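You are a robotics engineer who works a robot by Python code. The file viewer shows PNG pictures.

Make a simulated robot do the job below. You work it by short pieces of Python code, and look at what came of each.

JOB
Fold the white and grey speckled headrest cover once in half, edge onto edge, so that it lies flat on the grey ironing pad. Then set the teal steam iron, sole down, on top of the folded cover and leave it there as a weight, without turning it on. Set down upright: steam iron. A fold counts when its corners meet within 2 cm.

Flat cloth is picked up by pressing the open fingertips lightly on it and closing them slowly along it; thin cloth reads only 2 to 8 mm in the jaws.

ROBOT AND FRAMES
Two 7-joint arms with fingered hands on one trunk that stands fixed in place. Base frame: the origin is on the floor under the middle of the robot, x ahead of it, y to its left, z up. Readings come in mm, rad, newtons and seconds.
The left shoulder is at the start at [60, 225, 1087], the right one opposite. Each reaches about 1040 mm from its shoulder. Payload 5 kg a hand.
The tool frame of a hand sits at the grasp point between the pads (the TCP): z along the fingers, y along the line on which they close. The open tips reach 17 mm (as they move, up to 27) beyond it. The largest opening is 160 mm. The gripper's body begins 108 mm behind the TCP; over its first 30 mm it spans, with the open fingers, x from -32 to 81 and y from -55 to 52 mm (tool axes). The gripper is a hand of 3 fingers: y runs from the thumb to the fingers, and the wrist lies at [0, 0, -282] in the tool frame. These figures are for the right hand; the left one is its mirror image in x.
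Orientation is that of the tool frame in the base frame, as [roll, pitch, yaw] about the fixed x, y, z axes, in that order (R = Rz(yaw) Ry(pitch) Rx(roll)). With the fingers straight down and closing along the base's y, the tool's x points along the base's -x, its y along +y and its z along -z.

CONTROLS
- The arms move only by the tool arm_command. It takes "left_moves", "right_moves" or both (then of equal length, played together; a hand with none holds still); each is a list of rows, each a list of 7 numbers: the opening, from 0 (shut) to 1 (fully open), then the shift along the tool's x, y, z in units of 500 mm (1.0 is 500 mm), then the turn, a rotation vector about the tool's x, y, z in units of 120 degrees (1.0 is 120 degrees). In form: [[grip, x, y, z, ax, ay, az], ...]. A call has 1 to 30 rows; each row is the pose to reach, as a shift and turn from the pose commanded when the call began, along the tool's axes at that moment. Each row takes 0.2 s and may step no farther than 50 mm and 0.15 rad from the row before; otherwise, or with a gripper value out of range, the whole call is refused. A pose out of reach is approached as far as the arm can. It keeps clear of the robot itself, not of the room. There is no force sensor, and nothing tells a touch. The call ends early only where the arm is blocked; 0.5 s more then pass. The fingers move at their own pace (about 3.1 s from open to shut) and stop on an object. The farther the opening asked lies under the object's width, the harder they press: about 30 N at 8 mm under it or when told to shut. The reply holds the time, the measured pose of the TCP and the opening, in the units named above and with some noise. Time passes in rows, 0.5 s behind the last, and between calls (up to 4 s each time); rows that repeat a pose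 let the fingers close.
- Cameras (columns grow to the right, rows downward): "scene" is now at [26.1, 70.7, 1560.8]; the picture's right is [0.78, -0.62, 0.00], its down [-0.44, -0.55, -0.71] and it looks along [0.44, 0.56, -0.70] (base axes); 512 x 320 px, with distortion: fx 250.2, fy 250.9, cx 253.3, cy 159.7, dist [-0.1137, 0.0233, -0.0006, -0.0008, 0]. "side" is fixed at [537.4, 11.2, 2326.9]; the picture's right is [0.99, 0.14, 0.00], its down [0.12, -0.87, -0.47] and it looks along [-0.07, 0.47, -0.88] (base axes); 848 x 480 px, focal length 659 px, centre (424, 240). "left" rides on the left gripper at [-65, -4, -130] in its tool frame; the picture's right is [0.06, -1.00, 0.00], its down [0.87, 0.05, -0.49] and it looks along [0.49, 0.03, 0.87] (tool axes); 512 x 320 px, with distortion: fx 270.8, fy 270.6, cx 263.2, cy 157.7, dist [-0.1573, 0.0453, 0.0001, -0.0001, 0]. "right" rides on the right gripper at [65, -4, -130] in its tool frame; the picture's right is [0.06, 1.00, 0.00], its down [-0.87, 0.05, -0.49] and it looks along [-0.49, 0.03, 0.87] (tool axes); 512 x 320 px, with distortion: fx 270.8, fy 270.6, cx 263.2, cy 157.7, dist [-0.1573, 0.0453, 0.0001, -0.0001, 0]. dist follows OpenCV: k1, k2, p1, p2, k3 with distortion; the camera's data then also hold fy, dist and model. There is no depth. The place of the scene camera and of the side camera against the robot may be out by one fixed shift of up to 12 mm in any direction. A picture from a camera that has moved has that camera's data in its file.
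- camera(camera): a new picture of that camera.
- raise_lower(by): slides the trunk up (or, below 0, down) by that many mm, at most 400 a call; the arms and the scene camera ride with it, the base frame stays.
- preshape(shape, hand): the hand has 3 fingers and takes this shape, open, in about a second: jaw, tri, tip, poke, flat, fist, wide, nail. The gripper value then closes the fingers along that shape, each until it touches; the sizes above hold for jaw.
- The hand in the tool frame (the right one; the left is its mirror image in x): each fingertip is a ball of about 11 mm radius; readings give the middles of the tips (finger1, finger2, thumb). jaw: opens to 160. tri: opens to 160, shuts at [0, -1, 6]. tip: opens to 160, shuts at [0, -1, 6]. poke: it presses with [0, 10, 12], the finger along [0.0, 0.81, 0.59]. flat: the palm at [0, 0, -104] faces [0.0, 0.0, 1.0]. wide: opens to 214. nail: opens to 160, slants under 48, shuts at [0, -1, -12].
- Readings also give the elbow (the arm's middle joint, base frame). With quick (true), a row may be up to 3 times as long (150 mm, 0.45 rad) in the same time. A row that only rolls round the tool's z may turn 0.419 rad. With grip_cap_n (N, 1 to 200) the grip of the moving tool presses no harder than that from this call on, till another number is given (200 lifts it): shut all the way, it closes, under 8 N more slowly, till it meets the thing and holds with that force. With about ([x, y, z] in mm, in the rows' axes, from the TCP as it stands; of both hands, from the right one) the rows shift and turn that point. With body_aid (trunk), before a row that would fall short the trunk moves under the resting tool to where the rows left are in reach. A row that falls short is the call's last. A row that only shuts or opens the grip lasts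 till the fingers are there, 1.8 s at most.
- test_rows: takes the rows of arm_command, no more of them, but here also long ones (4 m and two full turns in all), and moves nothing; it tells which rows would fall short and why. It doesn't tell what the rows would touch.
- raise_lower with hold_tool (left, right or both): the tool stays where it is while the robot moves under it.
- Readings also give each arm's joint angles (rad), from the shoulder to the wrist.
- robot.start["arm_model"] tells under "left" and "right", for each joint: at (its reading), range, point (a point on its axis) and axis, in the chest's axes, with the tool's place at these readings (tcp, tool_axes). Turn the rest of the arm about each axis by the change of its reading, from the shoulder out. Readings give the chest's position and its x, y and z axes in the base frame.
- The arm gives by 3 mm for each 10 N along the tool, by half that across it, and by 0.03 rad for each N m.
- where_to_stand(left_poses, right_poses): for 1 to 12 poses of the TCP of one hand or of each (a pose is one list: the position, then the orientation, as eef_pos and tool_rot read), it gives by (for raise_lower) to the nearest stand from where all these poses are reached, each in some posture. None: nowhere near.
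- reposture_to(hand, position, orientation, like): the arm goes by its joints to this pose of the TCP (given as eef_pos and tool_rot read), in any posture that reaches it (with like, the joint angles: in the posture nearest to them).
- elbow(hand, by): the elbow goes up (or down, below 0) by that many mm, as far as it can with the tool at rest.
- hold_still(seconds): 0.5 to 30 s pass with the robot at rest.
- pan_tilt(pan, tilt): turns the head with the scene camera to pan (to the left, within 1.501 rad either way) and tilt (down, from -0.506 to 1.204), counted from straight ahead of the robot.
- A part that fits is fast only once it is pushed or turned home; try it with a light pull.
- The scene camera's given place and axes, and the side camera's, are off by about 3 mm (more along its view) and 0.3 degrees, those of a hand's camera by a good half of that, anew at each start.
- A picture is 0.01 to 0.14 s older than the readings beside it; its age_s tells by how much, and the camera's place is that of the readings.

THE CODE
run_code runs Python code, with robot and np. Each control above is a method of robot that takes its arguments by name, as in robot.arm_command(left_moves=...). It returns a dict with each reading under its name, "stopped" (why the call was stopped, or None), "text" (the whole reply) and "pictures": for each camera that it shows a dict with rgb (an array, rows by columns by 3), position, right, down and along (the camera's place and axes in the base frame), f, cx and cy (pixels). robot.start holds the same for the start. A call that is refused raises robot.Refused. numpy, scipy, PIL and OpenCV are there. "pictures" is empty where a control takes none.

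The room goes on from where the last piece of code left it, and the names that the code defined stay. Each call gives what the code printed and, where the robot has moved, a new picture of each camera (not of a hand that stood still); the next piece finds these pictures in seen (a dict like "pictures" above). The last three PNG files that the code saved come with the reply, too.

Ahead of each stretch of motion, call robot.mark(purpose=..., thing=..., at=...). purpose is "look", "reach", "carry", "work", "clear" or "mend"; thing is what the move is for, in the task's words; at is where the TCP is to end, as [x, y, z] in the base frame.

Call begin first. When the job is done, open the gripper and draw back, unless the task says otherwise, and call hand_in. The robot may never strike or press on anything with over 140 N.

Request:
begin()

```text
The code runs in /workdir/runs/start0.
t: 0.0
left_eef_pos: [425.5, 442.9, 1231.4]
left_tool_rot: [3.141, 0.001, 3.142]
left_finger_gap: 160.2
left_shape: jaw
left_fingertips: [[-15.1, 90.7, 6.1], [15.2, 91.2, 6.0], [-0.3, -91.8, 5.1]]
left_joint angles: [0.218, -0.044, 0.056, 1.518, -0.983, 1.96, 0.745]
left_elbow: [82.6, 364.9, 1461.8]
right_eef_pos: [532.0, 17.5, 1181.0]
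right_tool_rot: [-3.14, -0.002, 3.14]
right_finger_gap: 159.8
right_shape: jaw
right_fingertips: [[14.8, 90.2, 6.7], [-15.2, 89.9, 7.1], [-0.3, -92.8, 5.0]]
right_joint angles: [-0.621, 0.541, 0.042, 1.293, -0.883, 1.855, -1.454]
right_elbow: [254.8, -201.8, 1441.1]
trunk travel left (down, up): [-475.0, 115.0]
chest position: [0.7, 1.0, 1087.9]
chest axes: [[1.0, 0.0, -0.0001], [0.0, 1.0, -0.0001], [0.0001, 0.0001, 1.0]]
head pan, tilt: [0.899, 0.78]
at 0 s; pictures: scene, right, left, side
```

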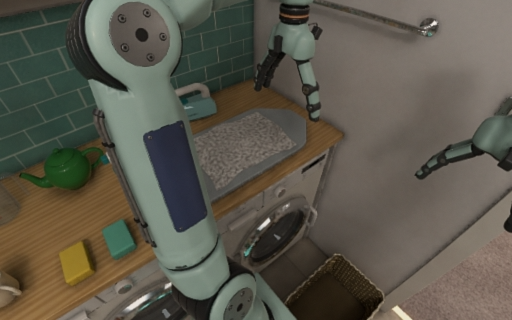

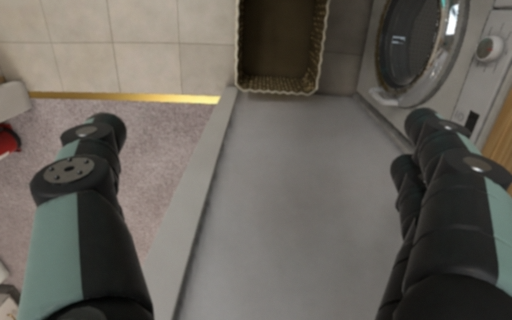

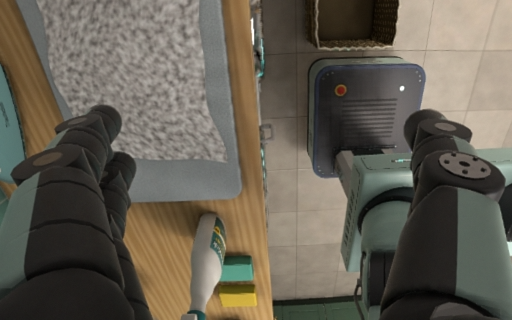

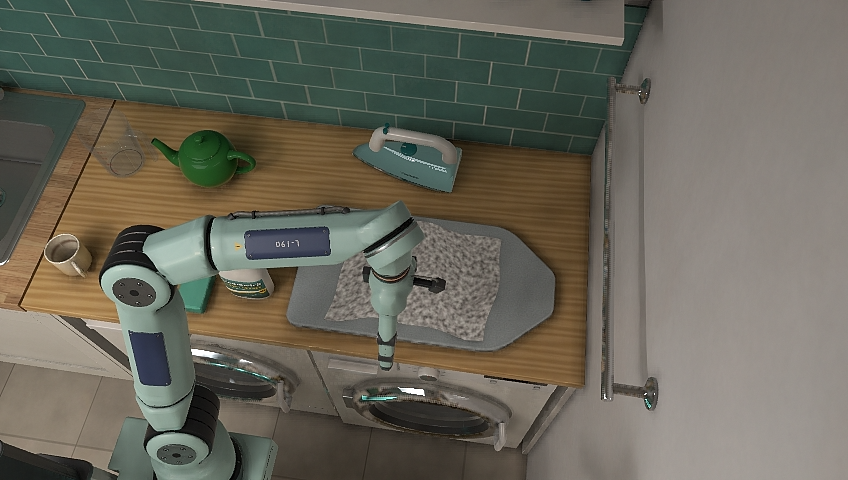

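```python
import cv2, json
from PIL import Image
S=robot.start
print(S.keys())
for k,v in S['pictures'].items():
    print(k,{a:(b if a!='rgb' else b.shape) for a,b in v.items()})
print(S['arm_model'])
def save(p,name,scale=2,box=None):
    im=p['rgb']
    if box is not None:
        im=im[box[1]:box[3],box[0]:box[2]]
    im=cv2.resize(im,None,fx=scale,fy=scale,interpolation=cv2.INTER_CUBIC)
    Image.fromarray(im).save(name)
save(S['pictures']['side'],'a.png',4,(270,100,600,400))
save(S['pictures']['scene'],'b.png',3)
save(S['pictures']['left'],'c.png',3)
```

```text
dict_keys(['stopped', 'text', 't', 'left_eef_pos', 'left_tool_rot', 'left_finger_gap', 'left_shape', 'left_fingertips', 'left_joint angles', 'left_elbow', 'right_eef_pos', 'right_tool_rot', 'right_finger_gap', 'right_shape', 'right_fingertips', 'right_joint angles', 'right_elbow', 'trunk travel left (down, up)', 'chest position', 'chest axes', 'head pan, tilt', 'pictures', 'arm_model'])
scene {'position': array([  26.1,   70.7, 1560.8]), 'right': array([ 0.7828, -0.6222,  0.    ]), 'down': array([-0.4379, -0.551 , -0.7104]), 'along': array([ 0.4421,  0.5561, -0.7038]), 'f': 250.2, 'cx': 253.3, 'cy': 159.7, 'fy': 250.9, 'dist': array([-0.1137,  0.0233, -0.0006, -0.0008,  0.    ]), 'model': 'radial', 'age_s': 0.048, 'rgb': (320, 512, 3)}
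right {'position': array([ 466.8,   13.4, 1312.5]), 'right': array([-6.34e-02,  9.98e-01, -3.00e-04]), 'down': array([0.8692, 0.0554, 0.4913]), 'along': array([ 0.4904,  0.0309, -0.871 ]), 'f': 270.8, 'cx': 263.2, 'cy': 157.7, 'fy': 270.6, 'dist': array([-1.573e-01,  4.530e-02,  1.000e-04, -1.000e-04,  0.000e+00]), 'model': 'radial', 'age_s': 0.033, 'rgb': (320, 512, 3)}
left {'position': array([ 490.9,  439.6, 1362.1]), 'right': array([-0.0611, -0.9982,  0.0012]), 'down': array([-0.8694,  0.0538,  0.4911]), 'along': array([-0.4903,  0.029 , -0.8711]), 'f': 270.8, 'cx': 263.2, 'cy': 157.7, 'fy': 270.6, 'dist': array([-1.573e-01,  4.530e-02,  1.000e-04, -1.000e-04,  0.000e+00]), 'model': 'radial', 'age_s': 0.033, 'rgb': (320, 512, 3)}
side {'position': array([ 537.4,   11.2, 2326.9]), 'right': array([0.99  , 0.1411, 0.    ]), 'down': array([ 0.1244, -0.8728, -0.4719]), 'along': array([-0.0666,  0.4671, -0.8817]), 'f': 659.4, 'cx': 424.0, 'cy': 240.0, 'age_s': 0.045, 'rgb': (480, 848, 3)}
{'left': {'at': [0.21817, -0.04328, 0.05568, 1.51879, -0.98332, 1.95948, 0.74526], 'range': [[-2.25147, 2.25147], [-1.46608, 2.05949], [-2.56563, 2.56563], [0.03491, 2.56563], [-2.86234, 2.86234], [-2.86234, 2.86234], [-3.00197, 3.00197]], 'point': [[59.9, 166.2, -160.3], [59.9, 224.7, 0.1], [54.8, 264.9, 113.6], [81.3, 365.2, 377.8], [188.8, 398.6, 418.3], [424.8, 442.8, 426.5], [424.8, 442.8, 356.5]], 'axis': [[-0.0001, 0.3428, 0.9394], [-0.2165, 0.9171, -0.3347], [0.0423, -0.3337, -0.9418], [-0.162, 0.9278, -0.336], [-0.9824, -0.1838, -0.0341], [-0.6364, 0.5873, 0.5001], [-0.0001, 0.0, 1.0]], 'slides': [False, False, False, False, False, False, False], 'tcp': [424.8, 442.8, 144.7], 'tool_axes': [[-1.0, 0.0, -0.0001], [0.0, 1.0, 0.0], [0.0001, 0.0, -1.0]]}, 'right': {'at': [-0.62169, 0.54053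, 0.04171, 1.29346, -0.88383, 1.85441, -1.45351], 'range': [[-2.25147, 2.25147], [-1.46608, 2.05949], [-2.56563, 2.56563], [0.03491, 2.56563], [-2.86234, 2.86234], [-2.86234, 2.86234], [-3.00197, 3.00197]], 'point': [[59.9, -166.4, -160.4], [59.9, -224.9, 0.1], [110.3, -226.4, 109.5], [254.1, -203.6, 353.2], [348.6, -138.1, 385.8], [531.4, 17.5, 376.2], [531.4, 17.6, 306.2]], 'axis': [[0.0001, 0.343, -0.9393], [-0.5825, 0.7635, 0.2788], [0.4183, -0.0125, 0.9082], [-0.6111, 0.7359, 0.2916], [0.7609, 0.6477, -0.04], [-0.1011, 0.8603, -0.4997], [0.0, 0.0005, -1.0]], 'slides': [False, False, False, False, False, False, False], 'tcp': [531.4, 17.7, 94.5], 'tool_axes': [[-1.0, 0.0002, 0.0], [0.0002, 1.0, 0.0005], [0.0, 0.0005, -1.0]]}}
at 0 s; pictures: a.png, b.png, c.png
```

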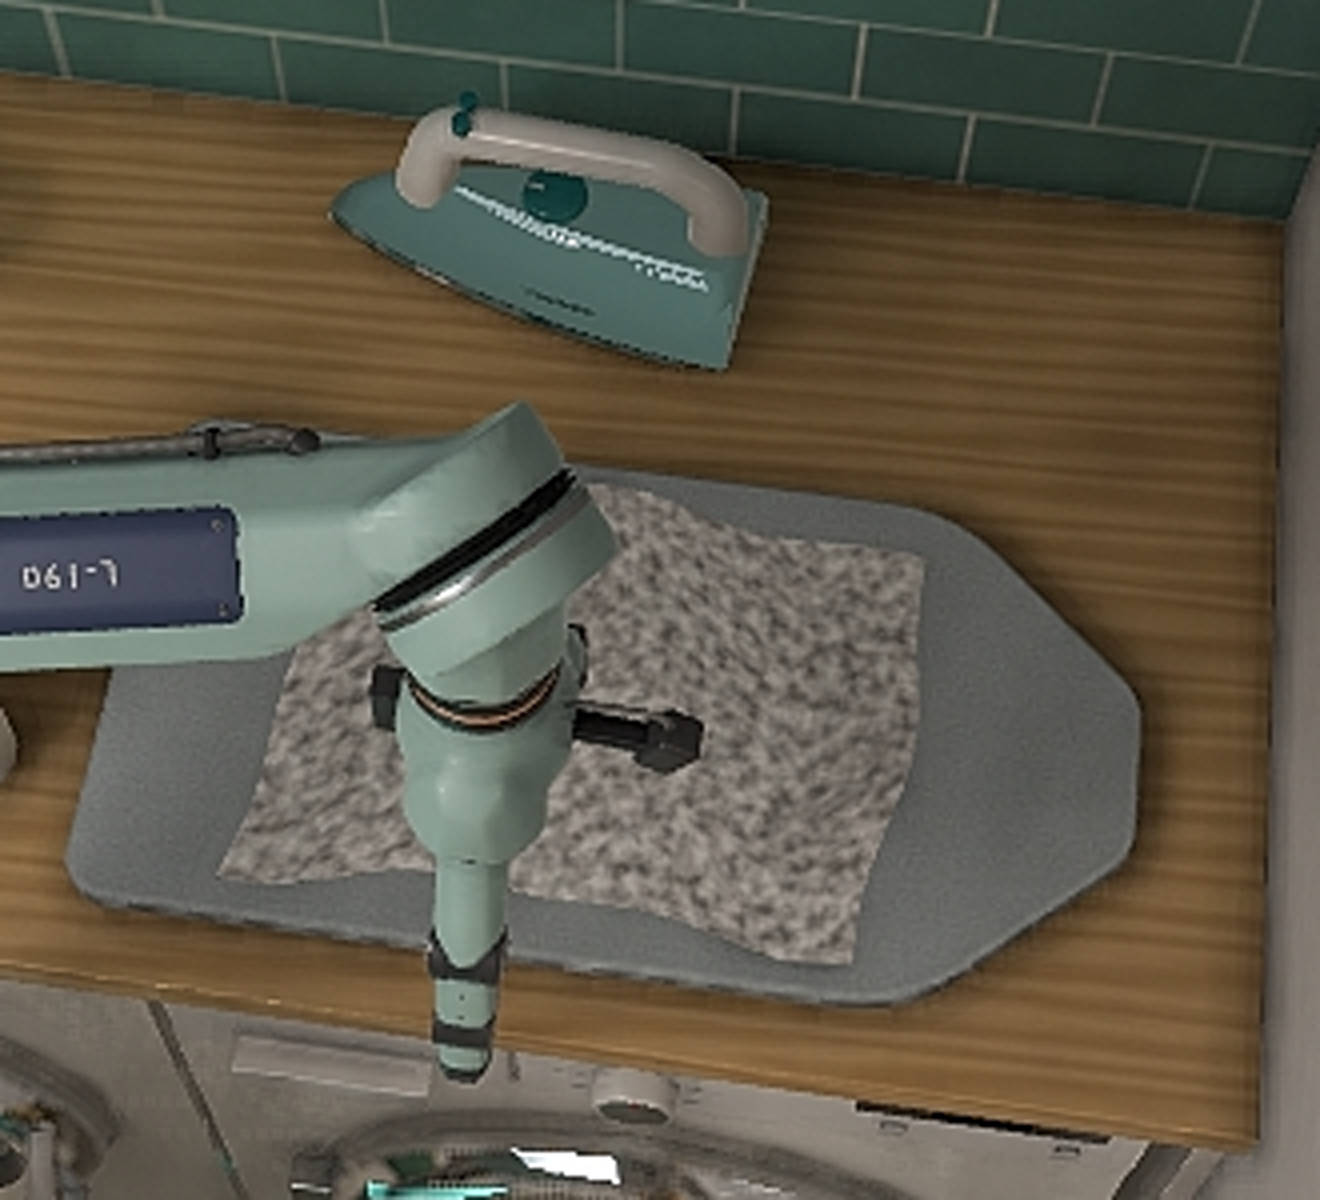

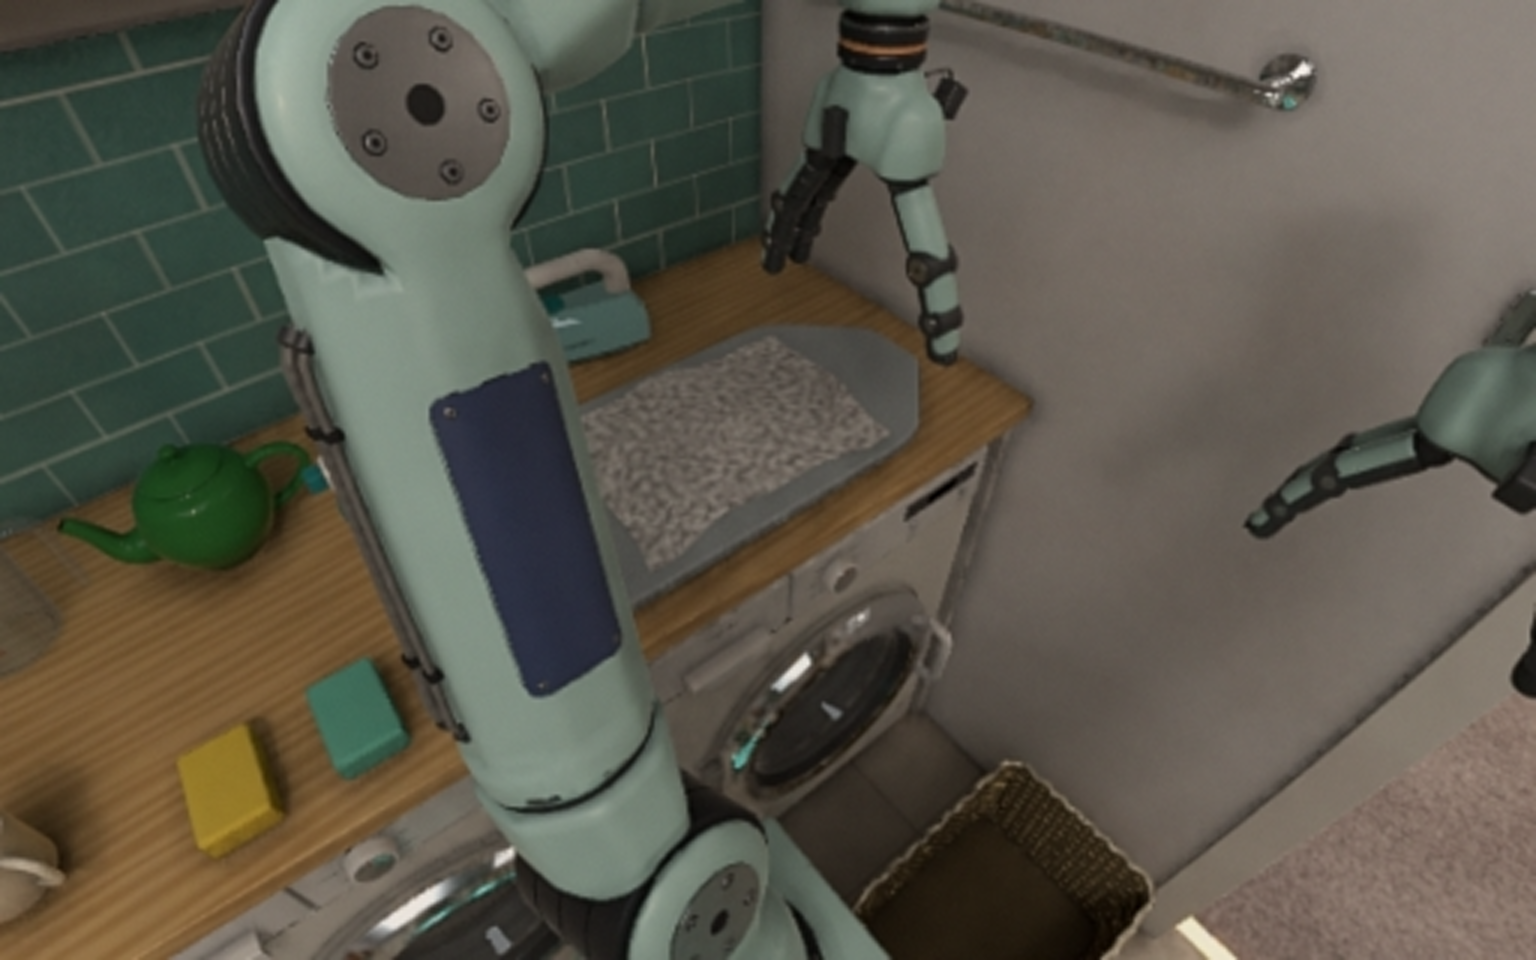

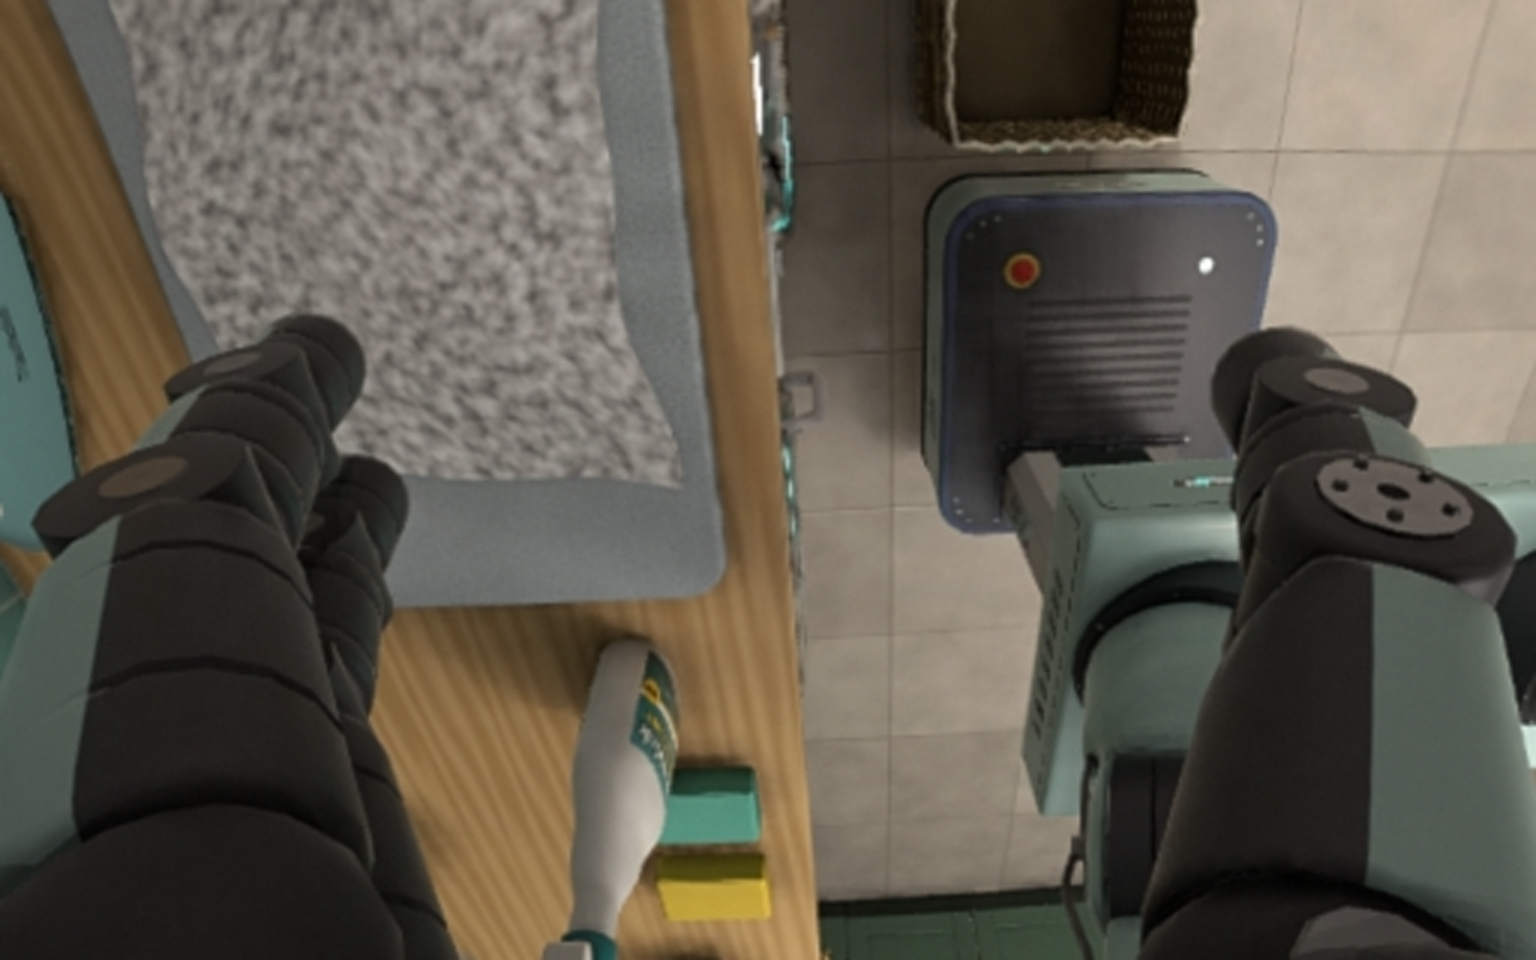

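```python
from scipy.spatial.transform import Rotation as Rot
def K(p): return np.array([[p['f'],0,p['cx']],[0,p.get('fy',p['f']),p['cy']],[0,0,1.]])
def ray(p,uv):
    uv=np.array(uv,float).reshape(1,1,2)
    d=np.array(p.get('dist',np.zeros(5)),float)
    n=cv2.undistortPointsIter(uv,K(p),d,None,None,(cv2.TERM_CRITERIA_COUNT|cv2.TERM_CRITERIA_EPS,100,1e-9)).ravel()
    v=n[0]*p['right']+n[1]*p['down']+p['along']
    return np.array(p['position'],float),v/np.linalg.norm(v)
def onz(p,uv,z):
    o,v=ray(p,uv); return o+v*(z-o[2])/v[2]
def tri(*obs):
    A=np.zeros((3,3));b=np.zeros(3);R=[]
    for p,uv in obs:
        o,v=ray(p,uv);M=np.eye(3)-np.outer(v,v);A+=M;b+=M@o;R.append((o,M))
    x=np.linalg.solve(A,b)
    return x.round(1),[round(float(np.linalg.norm(M@(x-o))),1) for o,M in R]
def proj(p,X):
    X=np.atleast_2d(np.array(X,float))-p['position']
    c=np.stack([X@p['right'],X@p['down'],X@p['along']],1)
    uv,_=cv2.projectPoints(c,np.zeros(3),np.zeros(3),K(p),np.array(p.get('dist',np.zeros(5)),float))
    return uv.reshape(-1,2)
def up(u,v,s,o=(0,0)): return ((u+.5)/s-.5+o[0],(v+.5)/s-.5+o[1])
P0=S['pictures']
sd=lambda u,v:(P0['side'],up(u,v,4,(270,100)))
sc=lambda u,v:(P0['scene'],up(u,v,3))
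lf=lambda u,v:(P0['left'],up(u,v,3))
print('A',tri(sd(219,877),sc(650,568),lf(684,487)),tri(sd(219,877),lf(684,487)),tri(sc(650,568),lf(684,487)),tri(sd(219,877),sc(650,568)))
print('B',tri(sd(853,963),sc(889,434)))
print('C',tri(sd(923,556),sc(775,337)))
print('counter corner',tri(sd(1258,1140),sc(1032,402)))
print('iron heel near',tri(sd(727,370),sc(651,338)))
def ortho(p,z,x0,x1,y0,y1,s=2):
    xs=np.arange(x0,x1,1/s);ys=np.arange(y1,y0,-1/s)
    X,Y=np.meshgrid(xs,ys)
    uv=proj(p,np.stack([X.ravel(),Y.ravel(),np.full(X.size,z)],1)).astype(np.float32)
    im=cv2.remap(p['rgb'],uv[:,0].reshape(X.shape),uv[:,1].reshape(X.shape),cv2.INTER_CUBIC)
    return im
def grid(im,x0,x1,y0,y1,s=2,step=50):
    im=im.copy()
    for x in range(int(np.ceil(x0/step)*step),int(x1),step):
        u=int((x-x0)*s);cv2.line(im,(u,0),(u,12),(255,255,0),1);cv2.putText(im,str(x),(u+2,24),0,.4,(255,255,0),1)
        for y in range(int(np.ceil(y0/step)*step),int(y1),step):
            v=int((y1-y)*s);cv2.drawMarker(im,(u,v),(255,255,0),cv2.MARKER_CROSS,6,1)
    for y in range(int(np.ceil(y0/step)*step),int(y1),step):
        v=int((y1-y)*s);cv2.putText(im,str(y),(2,v-2),0,.4,(255,255,0),1)
    return im
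```

```text
A (array([242.7, 520.5, 941.4]), [5.6, 8.0, 5.9]) (array([235.5, 523.1, 918.4]), [0.7, 0.7]) (array([244.4, 523.6, 940.9]), [6.3, 6.3]) (array([239.8, 515.4, 954. ]), [5.1, 5.1])
B (array([595. , 520.9, 938.7]), [4.8, 4.8])
C (array([612. , 773.5, 945. ]), [0.9, 0.9])
counter corner (array([824.7, 461.6, 913.4]), [5.6, 5.6])
iron heel near (array([478.7, 895.7, 934. ]), [3.1, 3.1])
at 0 s; pictures: none, as the robot has not moved
```

```python
def pose(r,h): return np.array(r[h+'_eef_pos'],float),Rot.from_euler('xyz',r[h+'_tool_rot']).as_matrix()
def tips(r,h):
    p,R=pose(r,h); return np.array(r[h+'_fingertips'])@R.T+p
def overlay(p,pts,name,scale,box,rad=11):
    im=p['rgb'][box[1]:box[3],box[0]:box[2]]
    im=cv2.resize(im,None,fx=scale,fy=scale,interpolation=cv2.INTER_CUBIC)
    for X in pts:
        uv=proj(p,X)[0]; d=(np.array(X)-p['position'])@p['along']
        c=((uv-np.array(box[:2])+.5)*scale-.5)
        cv2.circle(im,(int(round(c[0])),int(round(c[1]))),max(1,int(rad*p['f']/d*scale)),(255,0,0),1)
    if name: Image.fromarray(im).save(name)
    return im
T=np.vstack([tips(S,'left'),tips(S,'right')])
print(T)
extra=[[425.5,442.9,1231.4+282],[425.5,442.9,1231.4+212],S['left_elbow']]
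overlay(P0['scene'],list(T)+extra,'a.png',5,(240,0,512,240))
overlay(P0['side'],list(T)+extra,'b.png',6,(320,190,480,390))
overlay(P0['left'],list(T[:3]),'c.png',3,(0,0,512,320))
```

```text
[[ 440.56908966  533.60974512 1225.36885777]
 [ 410.26880337  534.0973431  1225.43885403]
 [ 425.84254739  351.10317057 1226.24589788]
 [ 517.33000122  107.71269346 1174.18596487]
 [ 547.32862532  107.36427894 1173.72644401]
 [ 532.14248396  -75.3081902  1176.14721424]]
at 0 s; pictures: a.png, b.png, c.png
```

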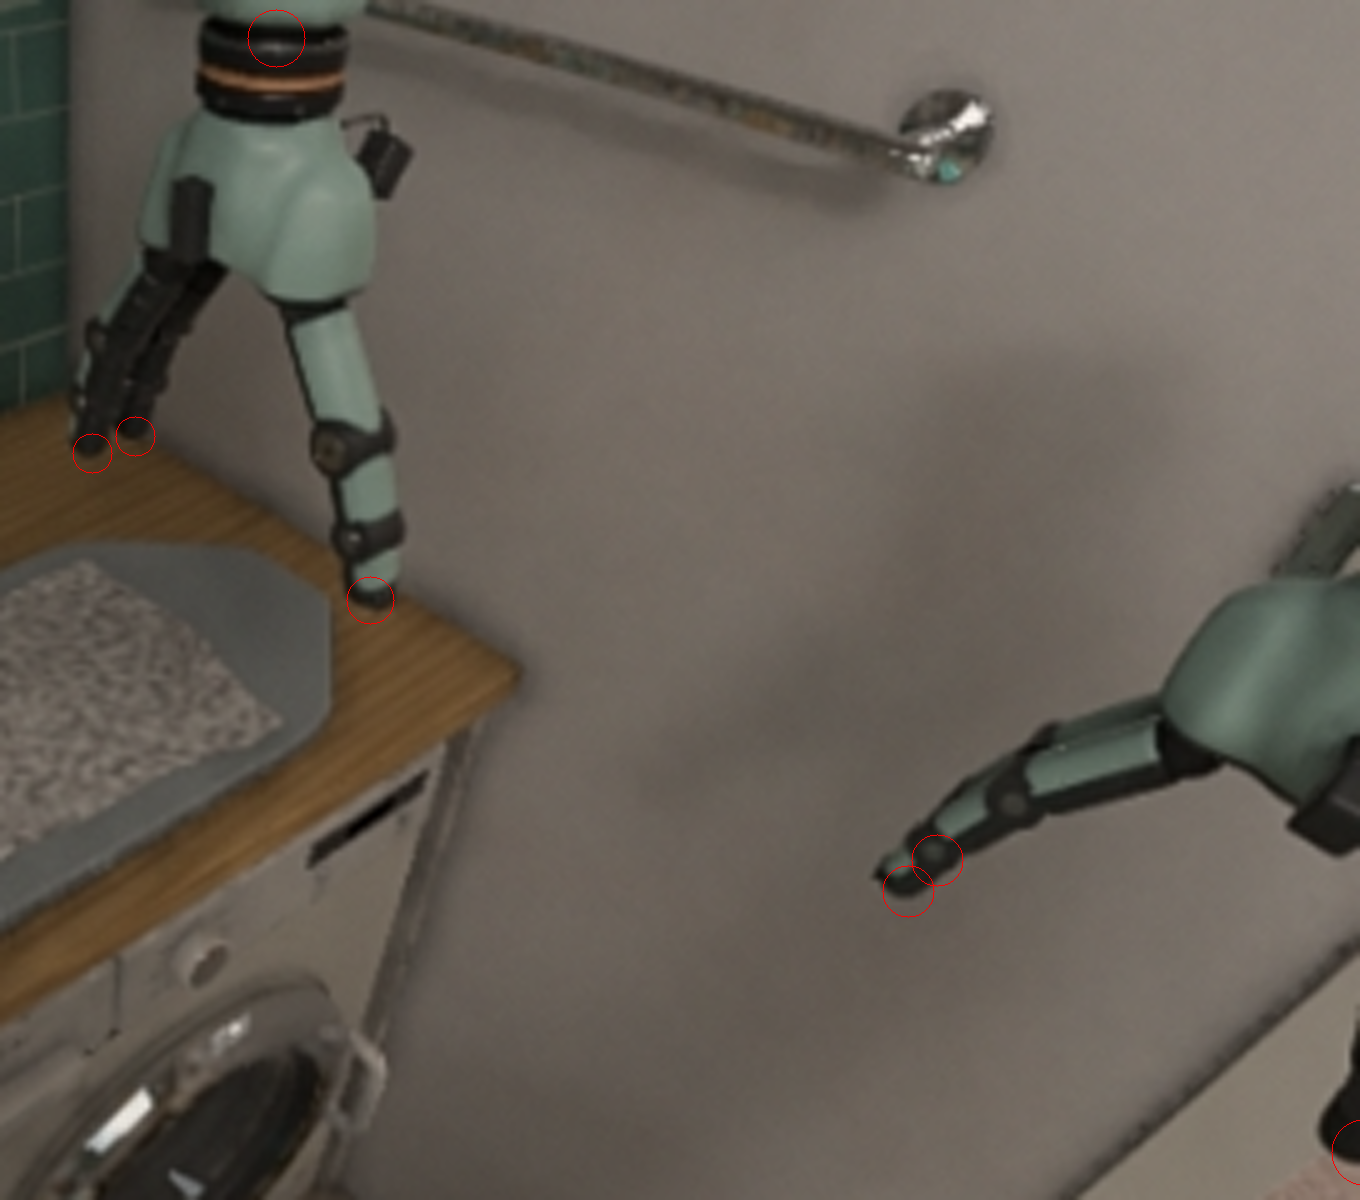

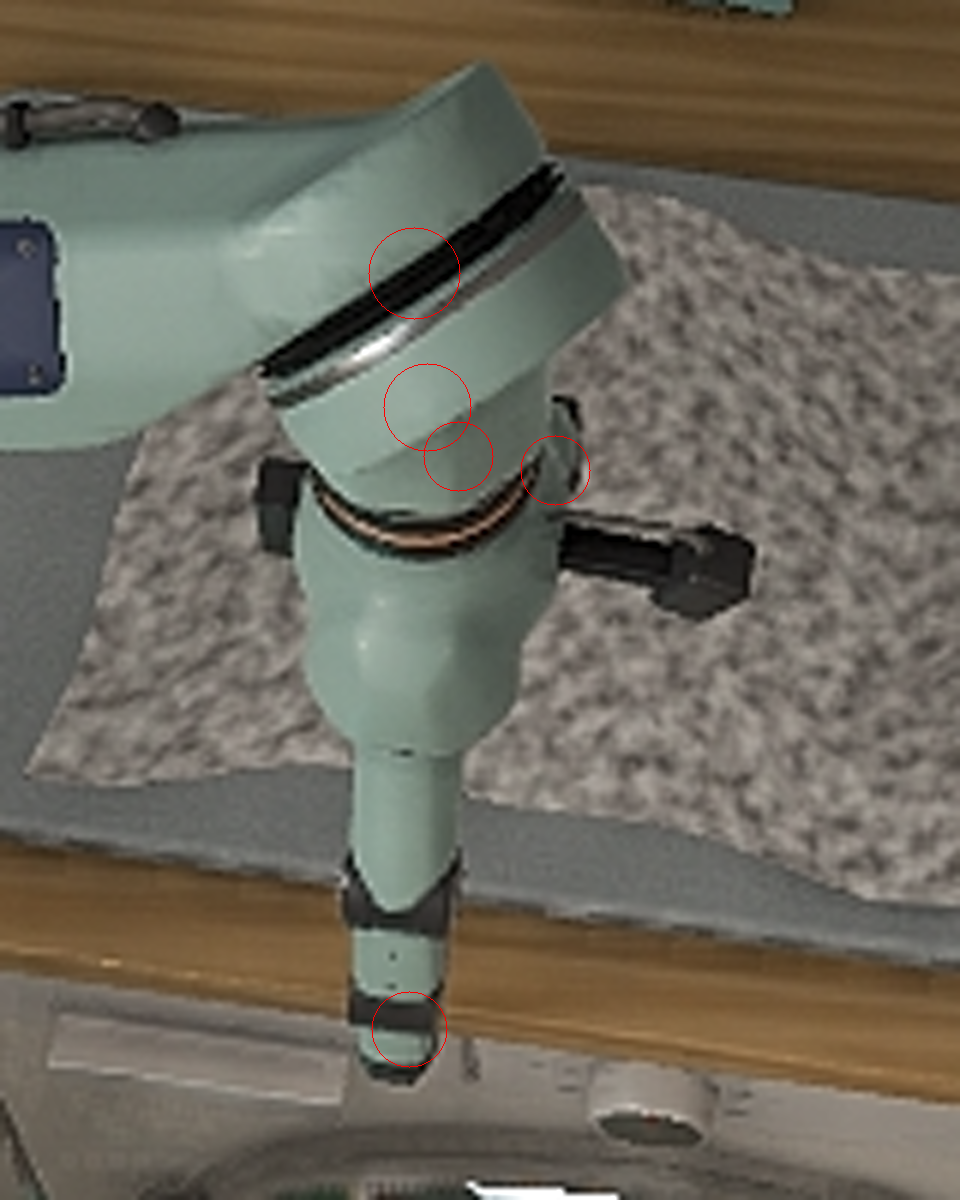

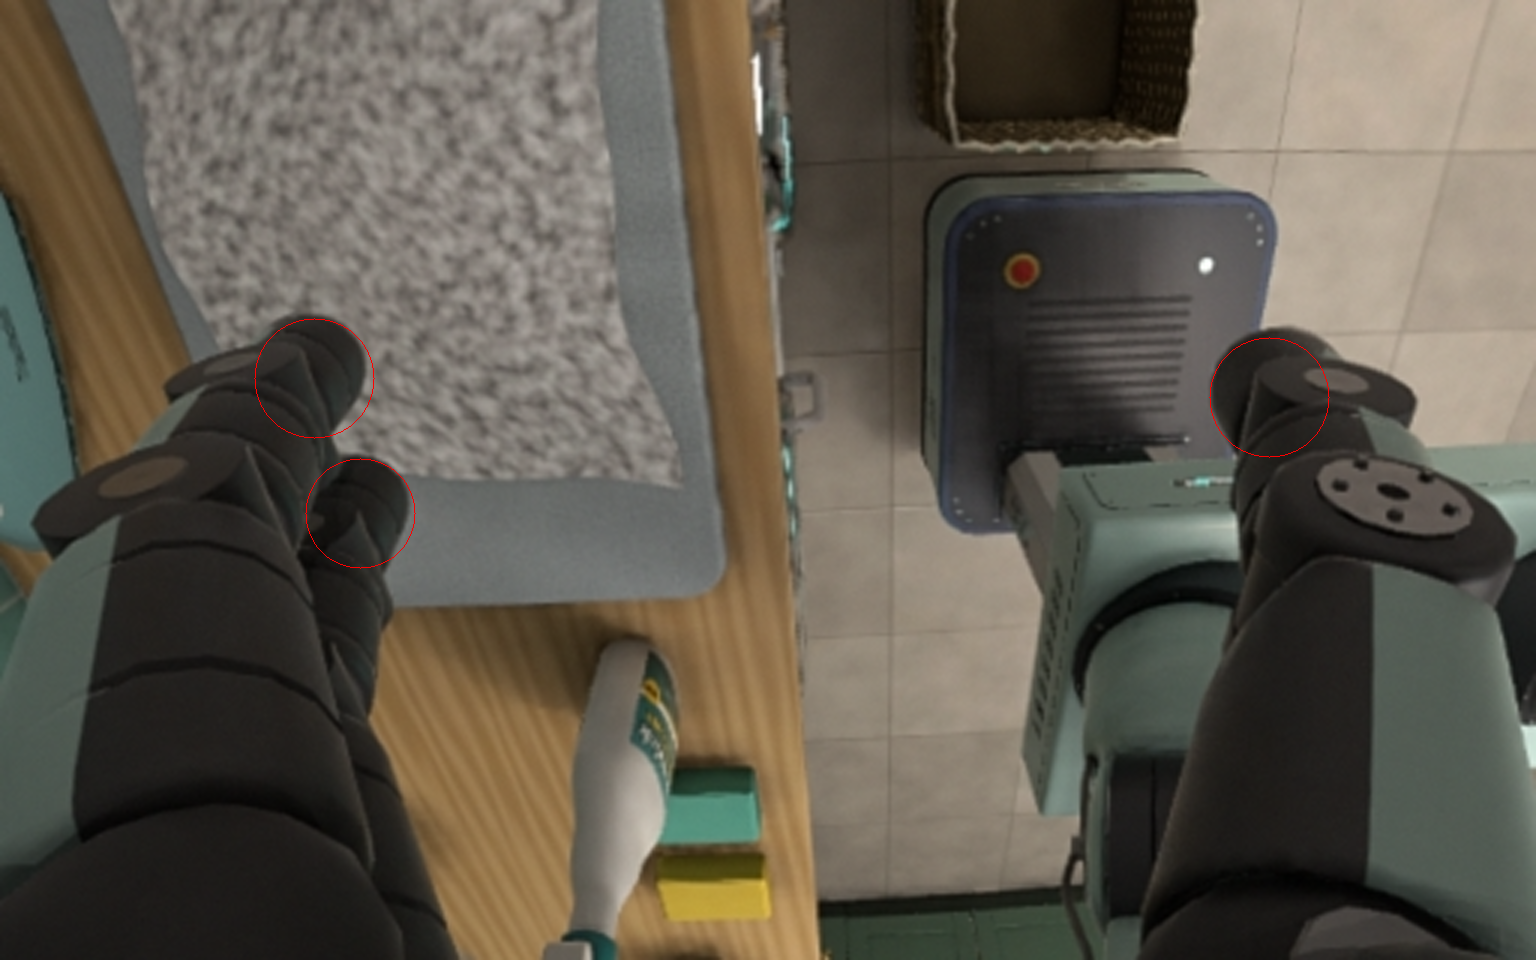

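```python
box=(100,800,430,1080)
for k,n in (('side','a.png'),('scene','b.png'),('left','c.png')):
    Image.fromarray(grid(ortho(P0[k],930,*box,s=1.7),*box,s=1.7)).save(n)
```

```text
at 0 s; pictures: a.png, b.png, c.png
```

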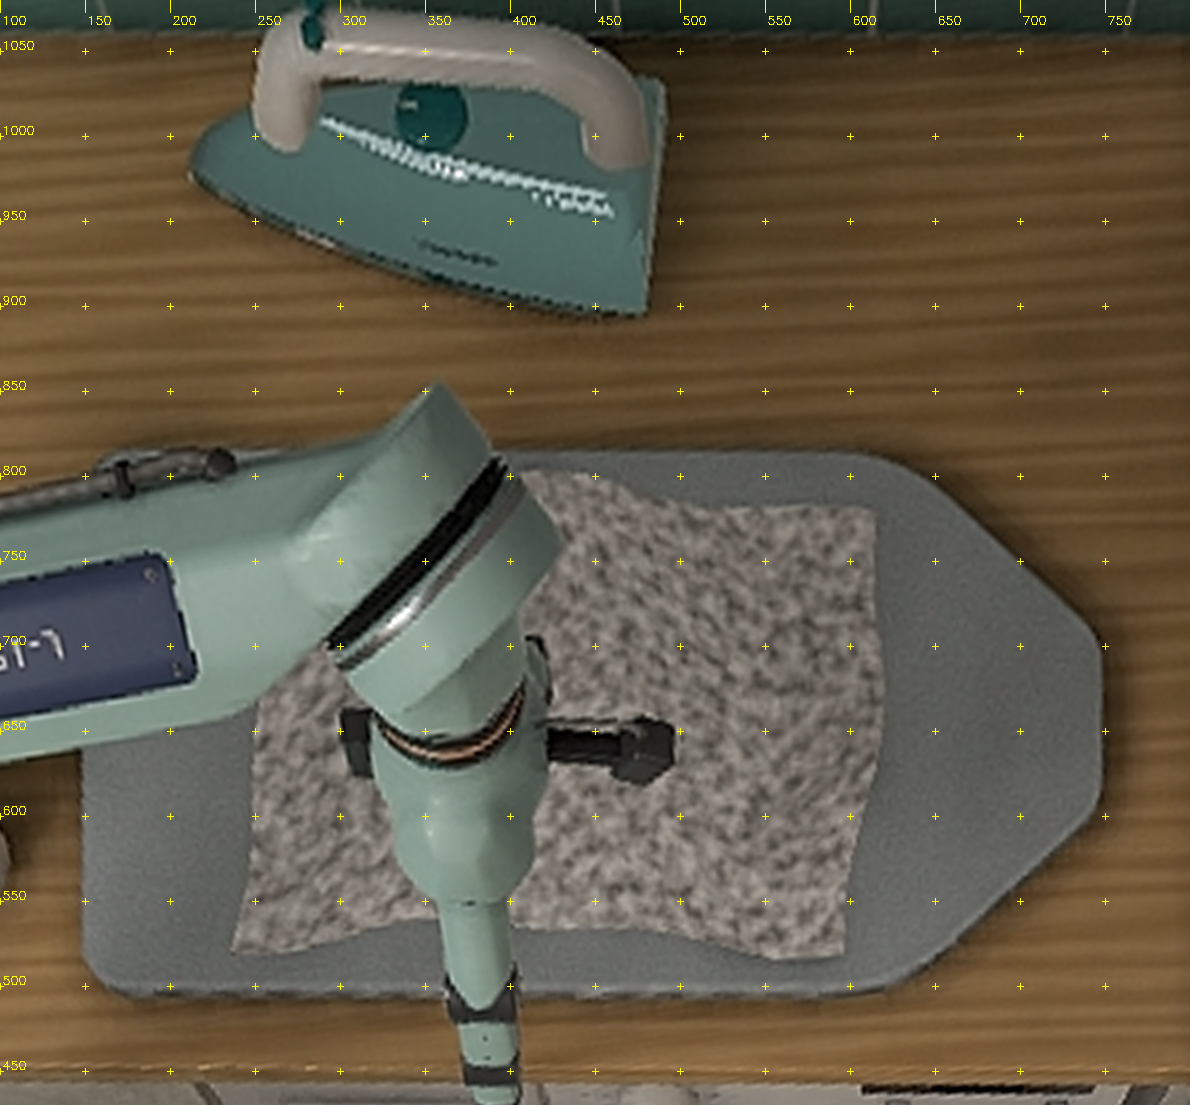

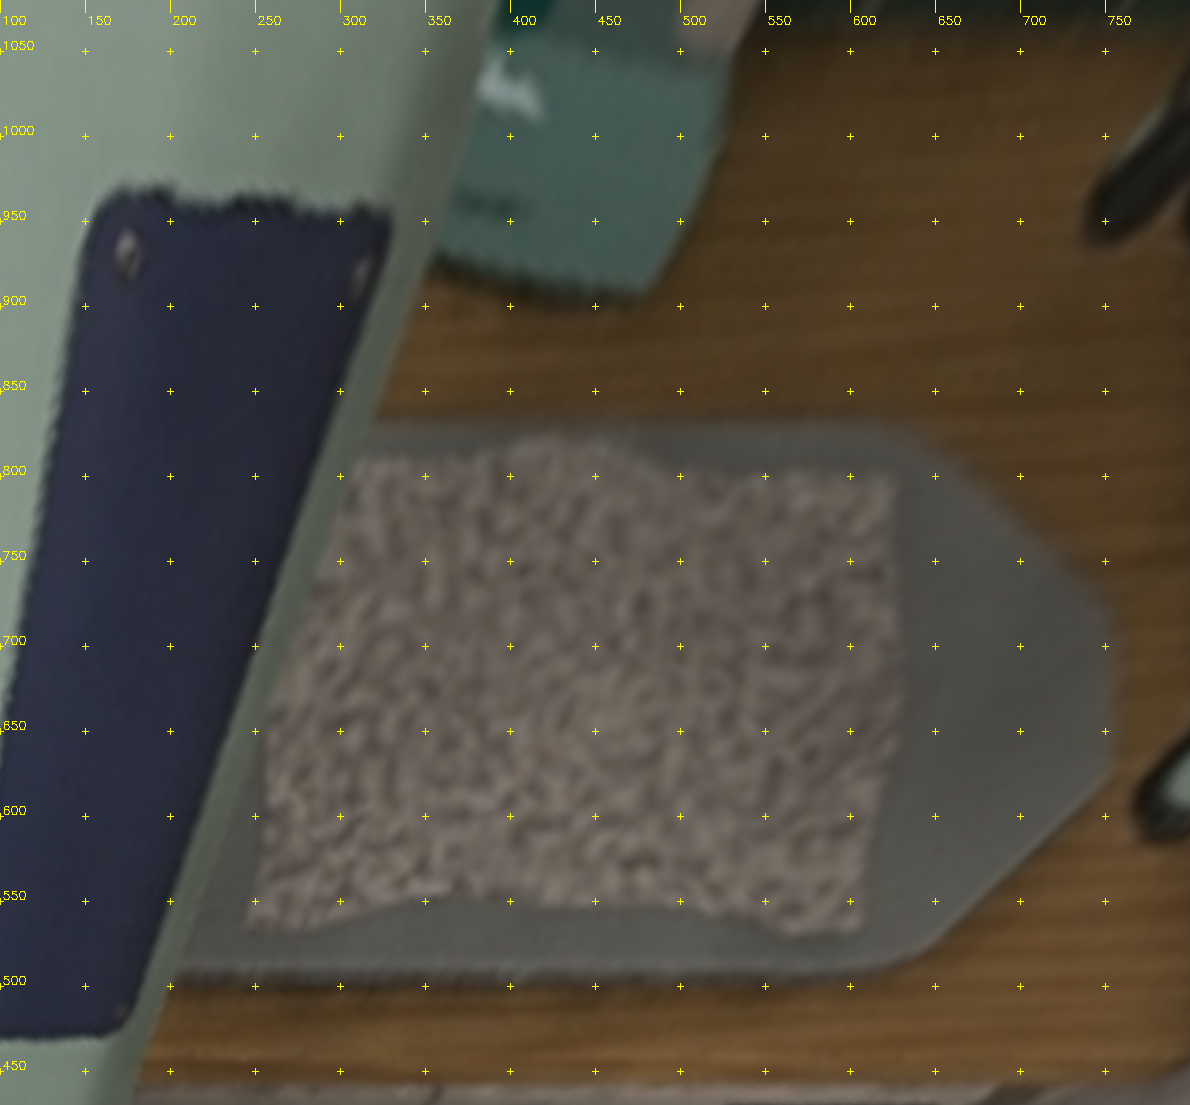

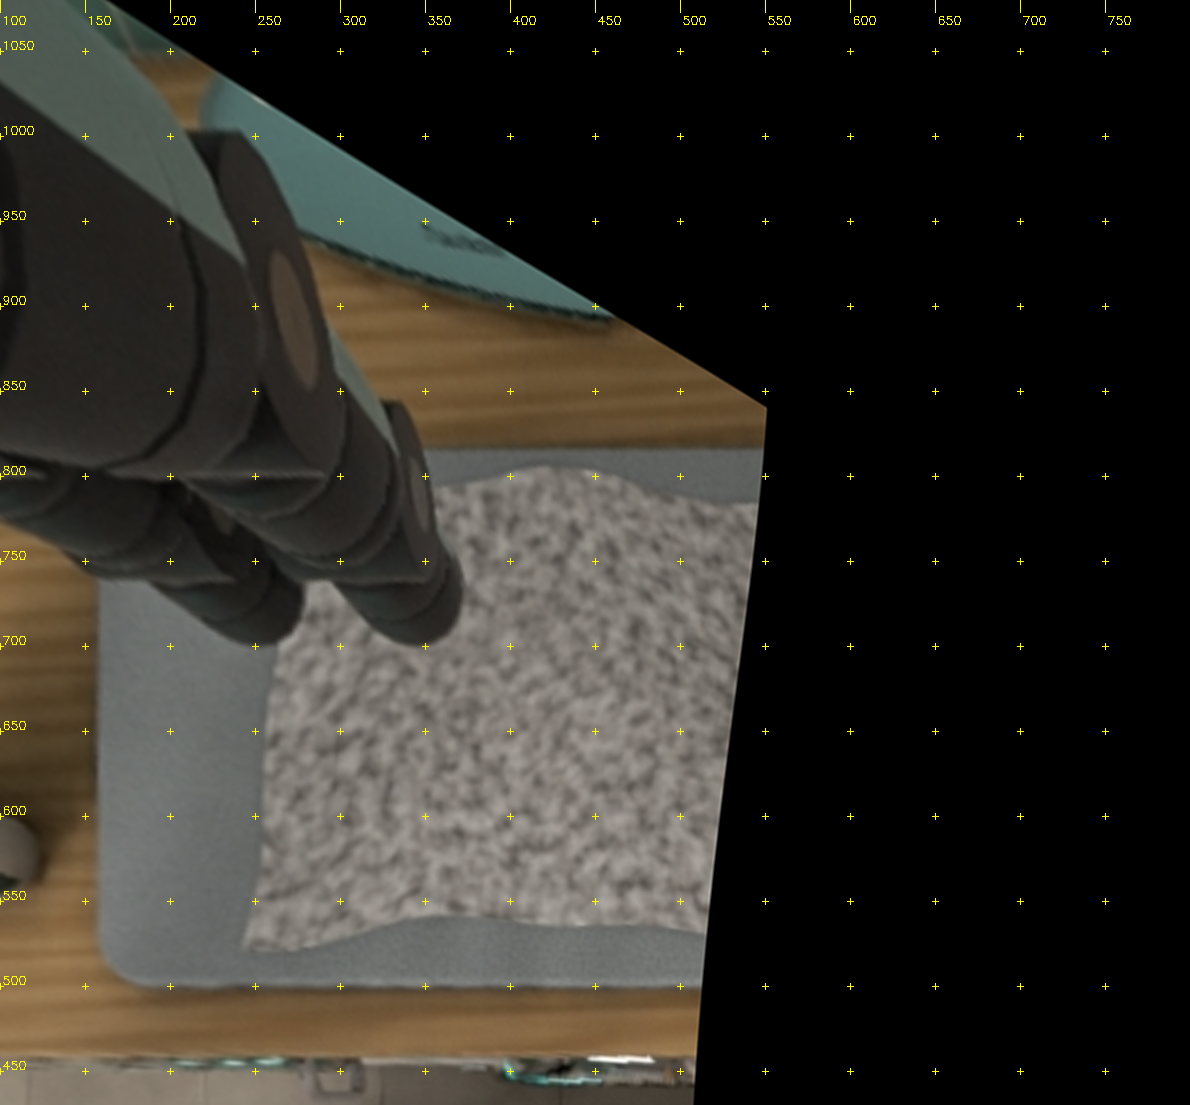

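```python
from scipy.optimize import least_squares
AM=S['arm_model']
def fk(h,q,chest=np.array([0.7,1.0,1087.9])):
    m=AM[h];pts=np.array(m['point'],float);ax=np.array(m['axis'],float);ax/=np.linalg.norm(ax,axis=1)[:,None]
    R=np.eye(3);t=np.zeros(3);out=[]
    for i in range(7):
        out.append(R@pts[i]+t)
        Ri=Rot.from_rotvec(ax[i]*(q[i]-m['at'][i])).as_matrix()
        ti=pts[i]-Ri@pts[i]
        t=R@ti+t;R=R@Ri
    return R@np.array(m['tcp'])+t+chest,R@np.array(m['tool_axes']).T,np.array(out)+chest
def ik(h,p,Rt,q0,chest=np.array([0.7,1.0,1087.9]),w=0.5):
    lo,hi=np.array(AM[h]['range']).T
    def f(q):
        a,R,_=fk(h,q,chest)
        return np.r_[a-p,300*Rot.from_matrix(R@Rt.T).as_rotvec(),w*(q-q0)]
    r=least_squares(f,np.clip(q0,lo+.03,hi-.03),bounds=(lo+.02,hi-.02))
    return r.x,np.linalg.norm(r.fun[:6])
def Rtool(ydir_deg,tilt_deg=0,roll_deg=0):
    # tool y horizontal at the heading ydir; tilt: about tool y; roll: about tool x
    a=np.radians(ydir_deg);y=np.array([np.cos(a),np.sin(a),0]);z=np.array([0,0,-1.]);x=np.cross(y,z)
    return np.stack([x,y,z],1)@Rot.from_euler('y',tilt_deg,degrees=True).as_matrix()@Rot.from_euler('x',roll_deg,degrees=True).as_matrix()
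def rpy(R): return Rot.from_matrix(R).as_euler('xyz').round(4).tolist()
np.set_printoptions(precision=2,suppress=True,linewidth=160)
qL=np.array(S['left_joint angles']);qR=np.array(S['right_joint angles'])
for h,p,yd,tl in [('right',(575,545,935),150,40),('right',(575,545,935),150,-40),('right',(575,545,935),-30,40),('right',(575,545,935),-30,-40),
                  ('right',(575,545,935),180,-55),('right',(575,545,935),180,55),('right',(575,545,935),0,55),('right',(575,545,935),0,-55),
                  ('right',(270,545,935),180,-30),('right',(270,545,935),180,30),('right',(270,545,935),0,30),('right',(270,545,935),0,-30),
                  ('left',(585,760,935),0,15),('left',(585,760,935),0,-15),('left',(585,760,935),180,15),('left',(585,760,935),180,-15),('left',(290,760,935),0,0),('left',(290,760,935),180,0)]:
    R=Rtool(yd,tl);q,e=ik(h,np.array(p,float),R,qL if h=='left' else qR)
    print(h,p,yd,tl,'z',R[:,2],'x',R[:,0],'err',round(e,1),q,'elbow',fk(h,q)[2][3].round())
```

```text
right (575, 545, 935) 150 40 z [-0.32 -0.56 -0.77] x [-0.38 -0.66  0.64] err 270.4 [-0.98  1.64  0.15  0.21 -1.1   2.09 -2.31] elbow [ 278.  112. 1142.]
right (575, 545, 935) 150 -40 z [ 0.32  0.56 -0.77] x [-0.38 -0.66 -0.64] err 0.0 [-0.86  1.53  0.35  0.56 -0.85  0.82 -1.67] elbow [ 312.   78. 1178.]
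right (575, 545, 935) -30 40 z [ 0.32  0.56 -0.77] x [0.38 0.66 0.64] err 0.0 [-1.    1.52 -0.17  0.56 -0.15  0.77  1.25] elbow [ 285.   97. 1188.]
right (575, 545, 935) -30 -40 z [-0.32 -0.56 -0.77] x [ 0.38  0.66 -0.64] err 270.4 [-1.03  1.64 -0.4   0.21 -0.54  2.08  0.77] elbow [ 278.  112. 1142.]
right (575, 545, 935) 180 -55 z [ 0.    0.82 -0.57] x [-0.   -0.57 -0.82] err 0.0 [-0.57  1.62  0.83  0.6  -0.65  0.76 -2.62] elbow [ 382.   17. 1125.]
right (575, 545, 935) 180 55 z [-0.   -0.82 -0.57] x [-0.   -0.57  0.82] err 287.3 [-1.12  1.71  0.1   0.22 -1.58  2.19 -2.98] elbow [ 227.  142. 1123.]
right (575, 545, 935) 0 55 z [ 0.    0.82 -0.57] x [0.   0.57 0.82] err 0.0 [-0.7   1.54  0.29  0.6   0.12  0.74  0.24] elbow [ 362.   36. 1155.]
right (575, 545, 935) 0 -55 z [ 0.   -0.82 -0.57] x [ 0.    0.57 -0.82] err 287.3 [-1.16  1.72 -0.31  0.21 -1.16  2.16  0.13] elbow [ 227.  142. 1121.]
right (270, 545, 935) 180 -30 z [ 0.    0.5  -0.87] x [-0.   -0.87 -0.5 ] err 0.0 [-0.96  1.28  0.54  1.2  -0.95  0.79 -1.67] elbow [ 269.   63. 1280.]
right (270, 545, 935) 180 30 z [-0.   -0.5  -0.87] x [-0.   -0.87  0.5 ] err 137.7 [-1.33  1.68  0.14  0.21 -1.17  2.28 -2.64] elbow [ 148.  166. 1144.]
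right (270, 545, 935) 0 30 z [ 0.    0.5  -0.87] x [0.   0.87 0.5 ] err 0.0 [-1.38  1.23 -0.26  1.2   0.32  0.72  0.73] elbow [ 143.  101. 1313.]
right (270, 545, 935) 0 -30 z [ 0.   -0.5  -0.87] x [ 0.    0.87 -0.5 ] err 137.7 [-1.37  1.68 -0.18  0.21 -0.85  2.27  0.48] elbow [ 148.  166. 1144.]
left (585, 760, 935) 0 15 z [ 0.    0.26 -0.97] x [0.   0.97 0.26] err 0.0 [ 0.73  0.75  0.19  0.94 -1.07  1.37 -0.82] elbow [ 290.  501. 1274.]
left (585, 760, 935) 0 -15 z [ 0.   -0.26 -0.97] x [ 0.    0.97 -0.26] err 38.8 [ 0.82  1.06  0.31  0.21 -1.1   2.15 -1.52] elbow [ 321.  528. 1151.]
left (585, 760, 935) 180 15 z [-0.   -0.26 -0.97] x [-0.   -0.97  0.26] err 38.8 [ 0.81  1.06  0.15  0.21 -0.94  2.14  1.61] elbow [ 321.  528. 1151.]
left (585, 760, 935) 180 -15 z [ 0.    0.26 -0.97] x [-0.   -0.97 -0.26] err 0.0 [ 0.55  0.75 -0.19  0.94 -0.74  1.29  2.22] elbow [ 312.  472. 1284.]
left (290, 760, 935) 0 0 z [ 0.  0. -1.] x [0. 1. 0.] err 0.0 [ 1.21  0.32  0.14  1.55 -0.56  1.15 -1.29] elbow [ 123.  494. 1383.]
left (290, 760, 935) 180 0 z [ 0.  0. -1.] x [-0. -1.  0.] err 0.0 [ 0.82  0.34 -0.37  1.55 -0.33  1.12  1.69] elbow [ 163.  475. 1388.]
at 0 s; pictures: none, as the robot has not moved
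```

```python
print(robot.where_to_stand(left_poses=[[590,763,938]+rpy(Rtool(30,20)),[295,765,945]+rpy(Rtool(-30,0))],right_poses=[[575,540,938]+rpy(Rtool(150,-42)),[265,540,945]+rpy(Rtool(200,-30))])['text'])
robot.mark(purpose='reach',thing='headrest cover',at=[575,540,940])
r=robot.preshape(shape='tip',hand='right')
print(r['text'])
```

```text
by: None
t: 0.9
left_eef_pos: [425.5, 442.9, 1231.4]
left_tool_rot: [3.141, 0.001, 3.142]
left_finger_gap: 160.2
left_shape: jaw
left_fingertips: [[-15.1, 90.7, 6.1], [15.2, 91.2, 6.0], [-0.3, -91.8, 5.1]]
left_joint angles: [0.218, -0.044, 0.056, 1.518, -0.983, 1.96, 0.745]
left_elbow: [82.6, 364.9, 1461.8]
right_eef_pos: [532.0, 17.4, 1181.0]
right_tool_rot: [-3.14, -0.002, 3.14]
right_finger_gap: 159.8
right_shape: tip
right_fingertips: [[14.8, 90.2, 6.7], [-15.2, 89.9, 7.1], [-0.3, -92.8, 5.0]]
right_joint angles: [-0.621, 0.541, 0.042, 1.293, -0.883, 1.855, -1.454]
right_elbow: [254.8, -201.8, 1441.1]
trunk travel left (down, up): [-475.0, 115.0]
chest position: [0.7, 1.0, 1087.9]
chest axes: [[1.0, 0.0, -0.0001], [0.0, 1.0, -0.0001], [0.0001, 0.0001, 1.0]]
head pan, tilt: [0.899, 0.78]
at 1 s; pictures: scene, side
```

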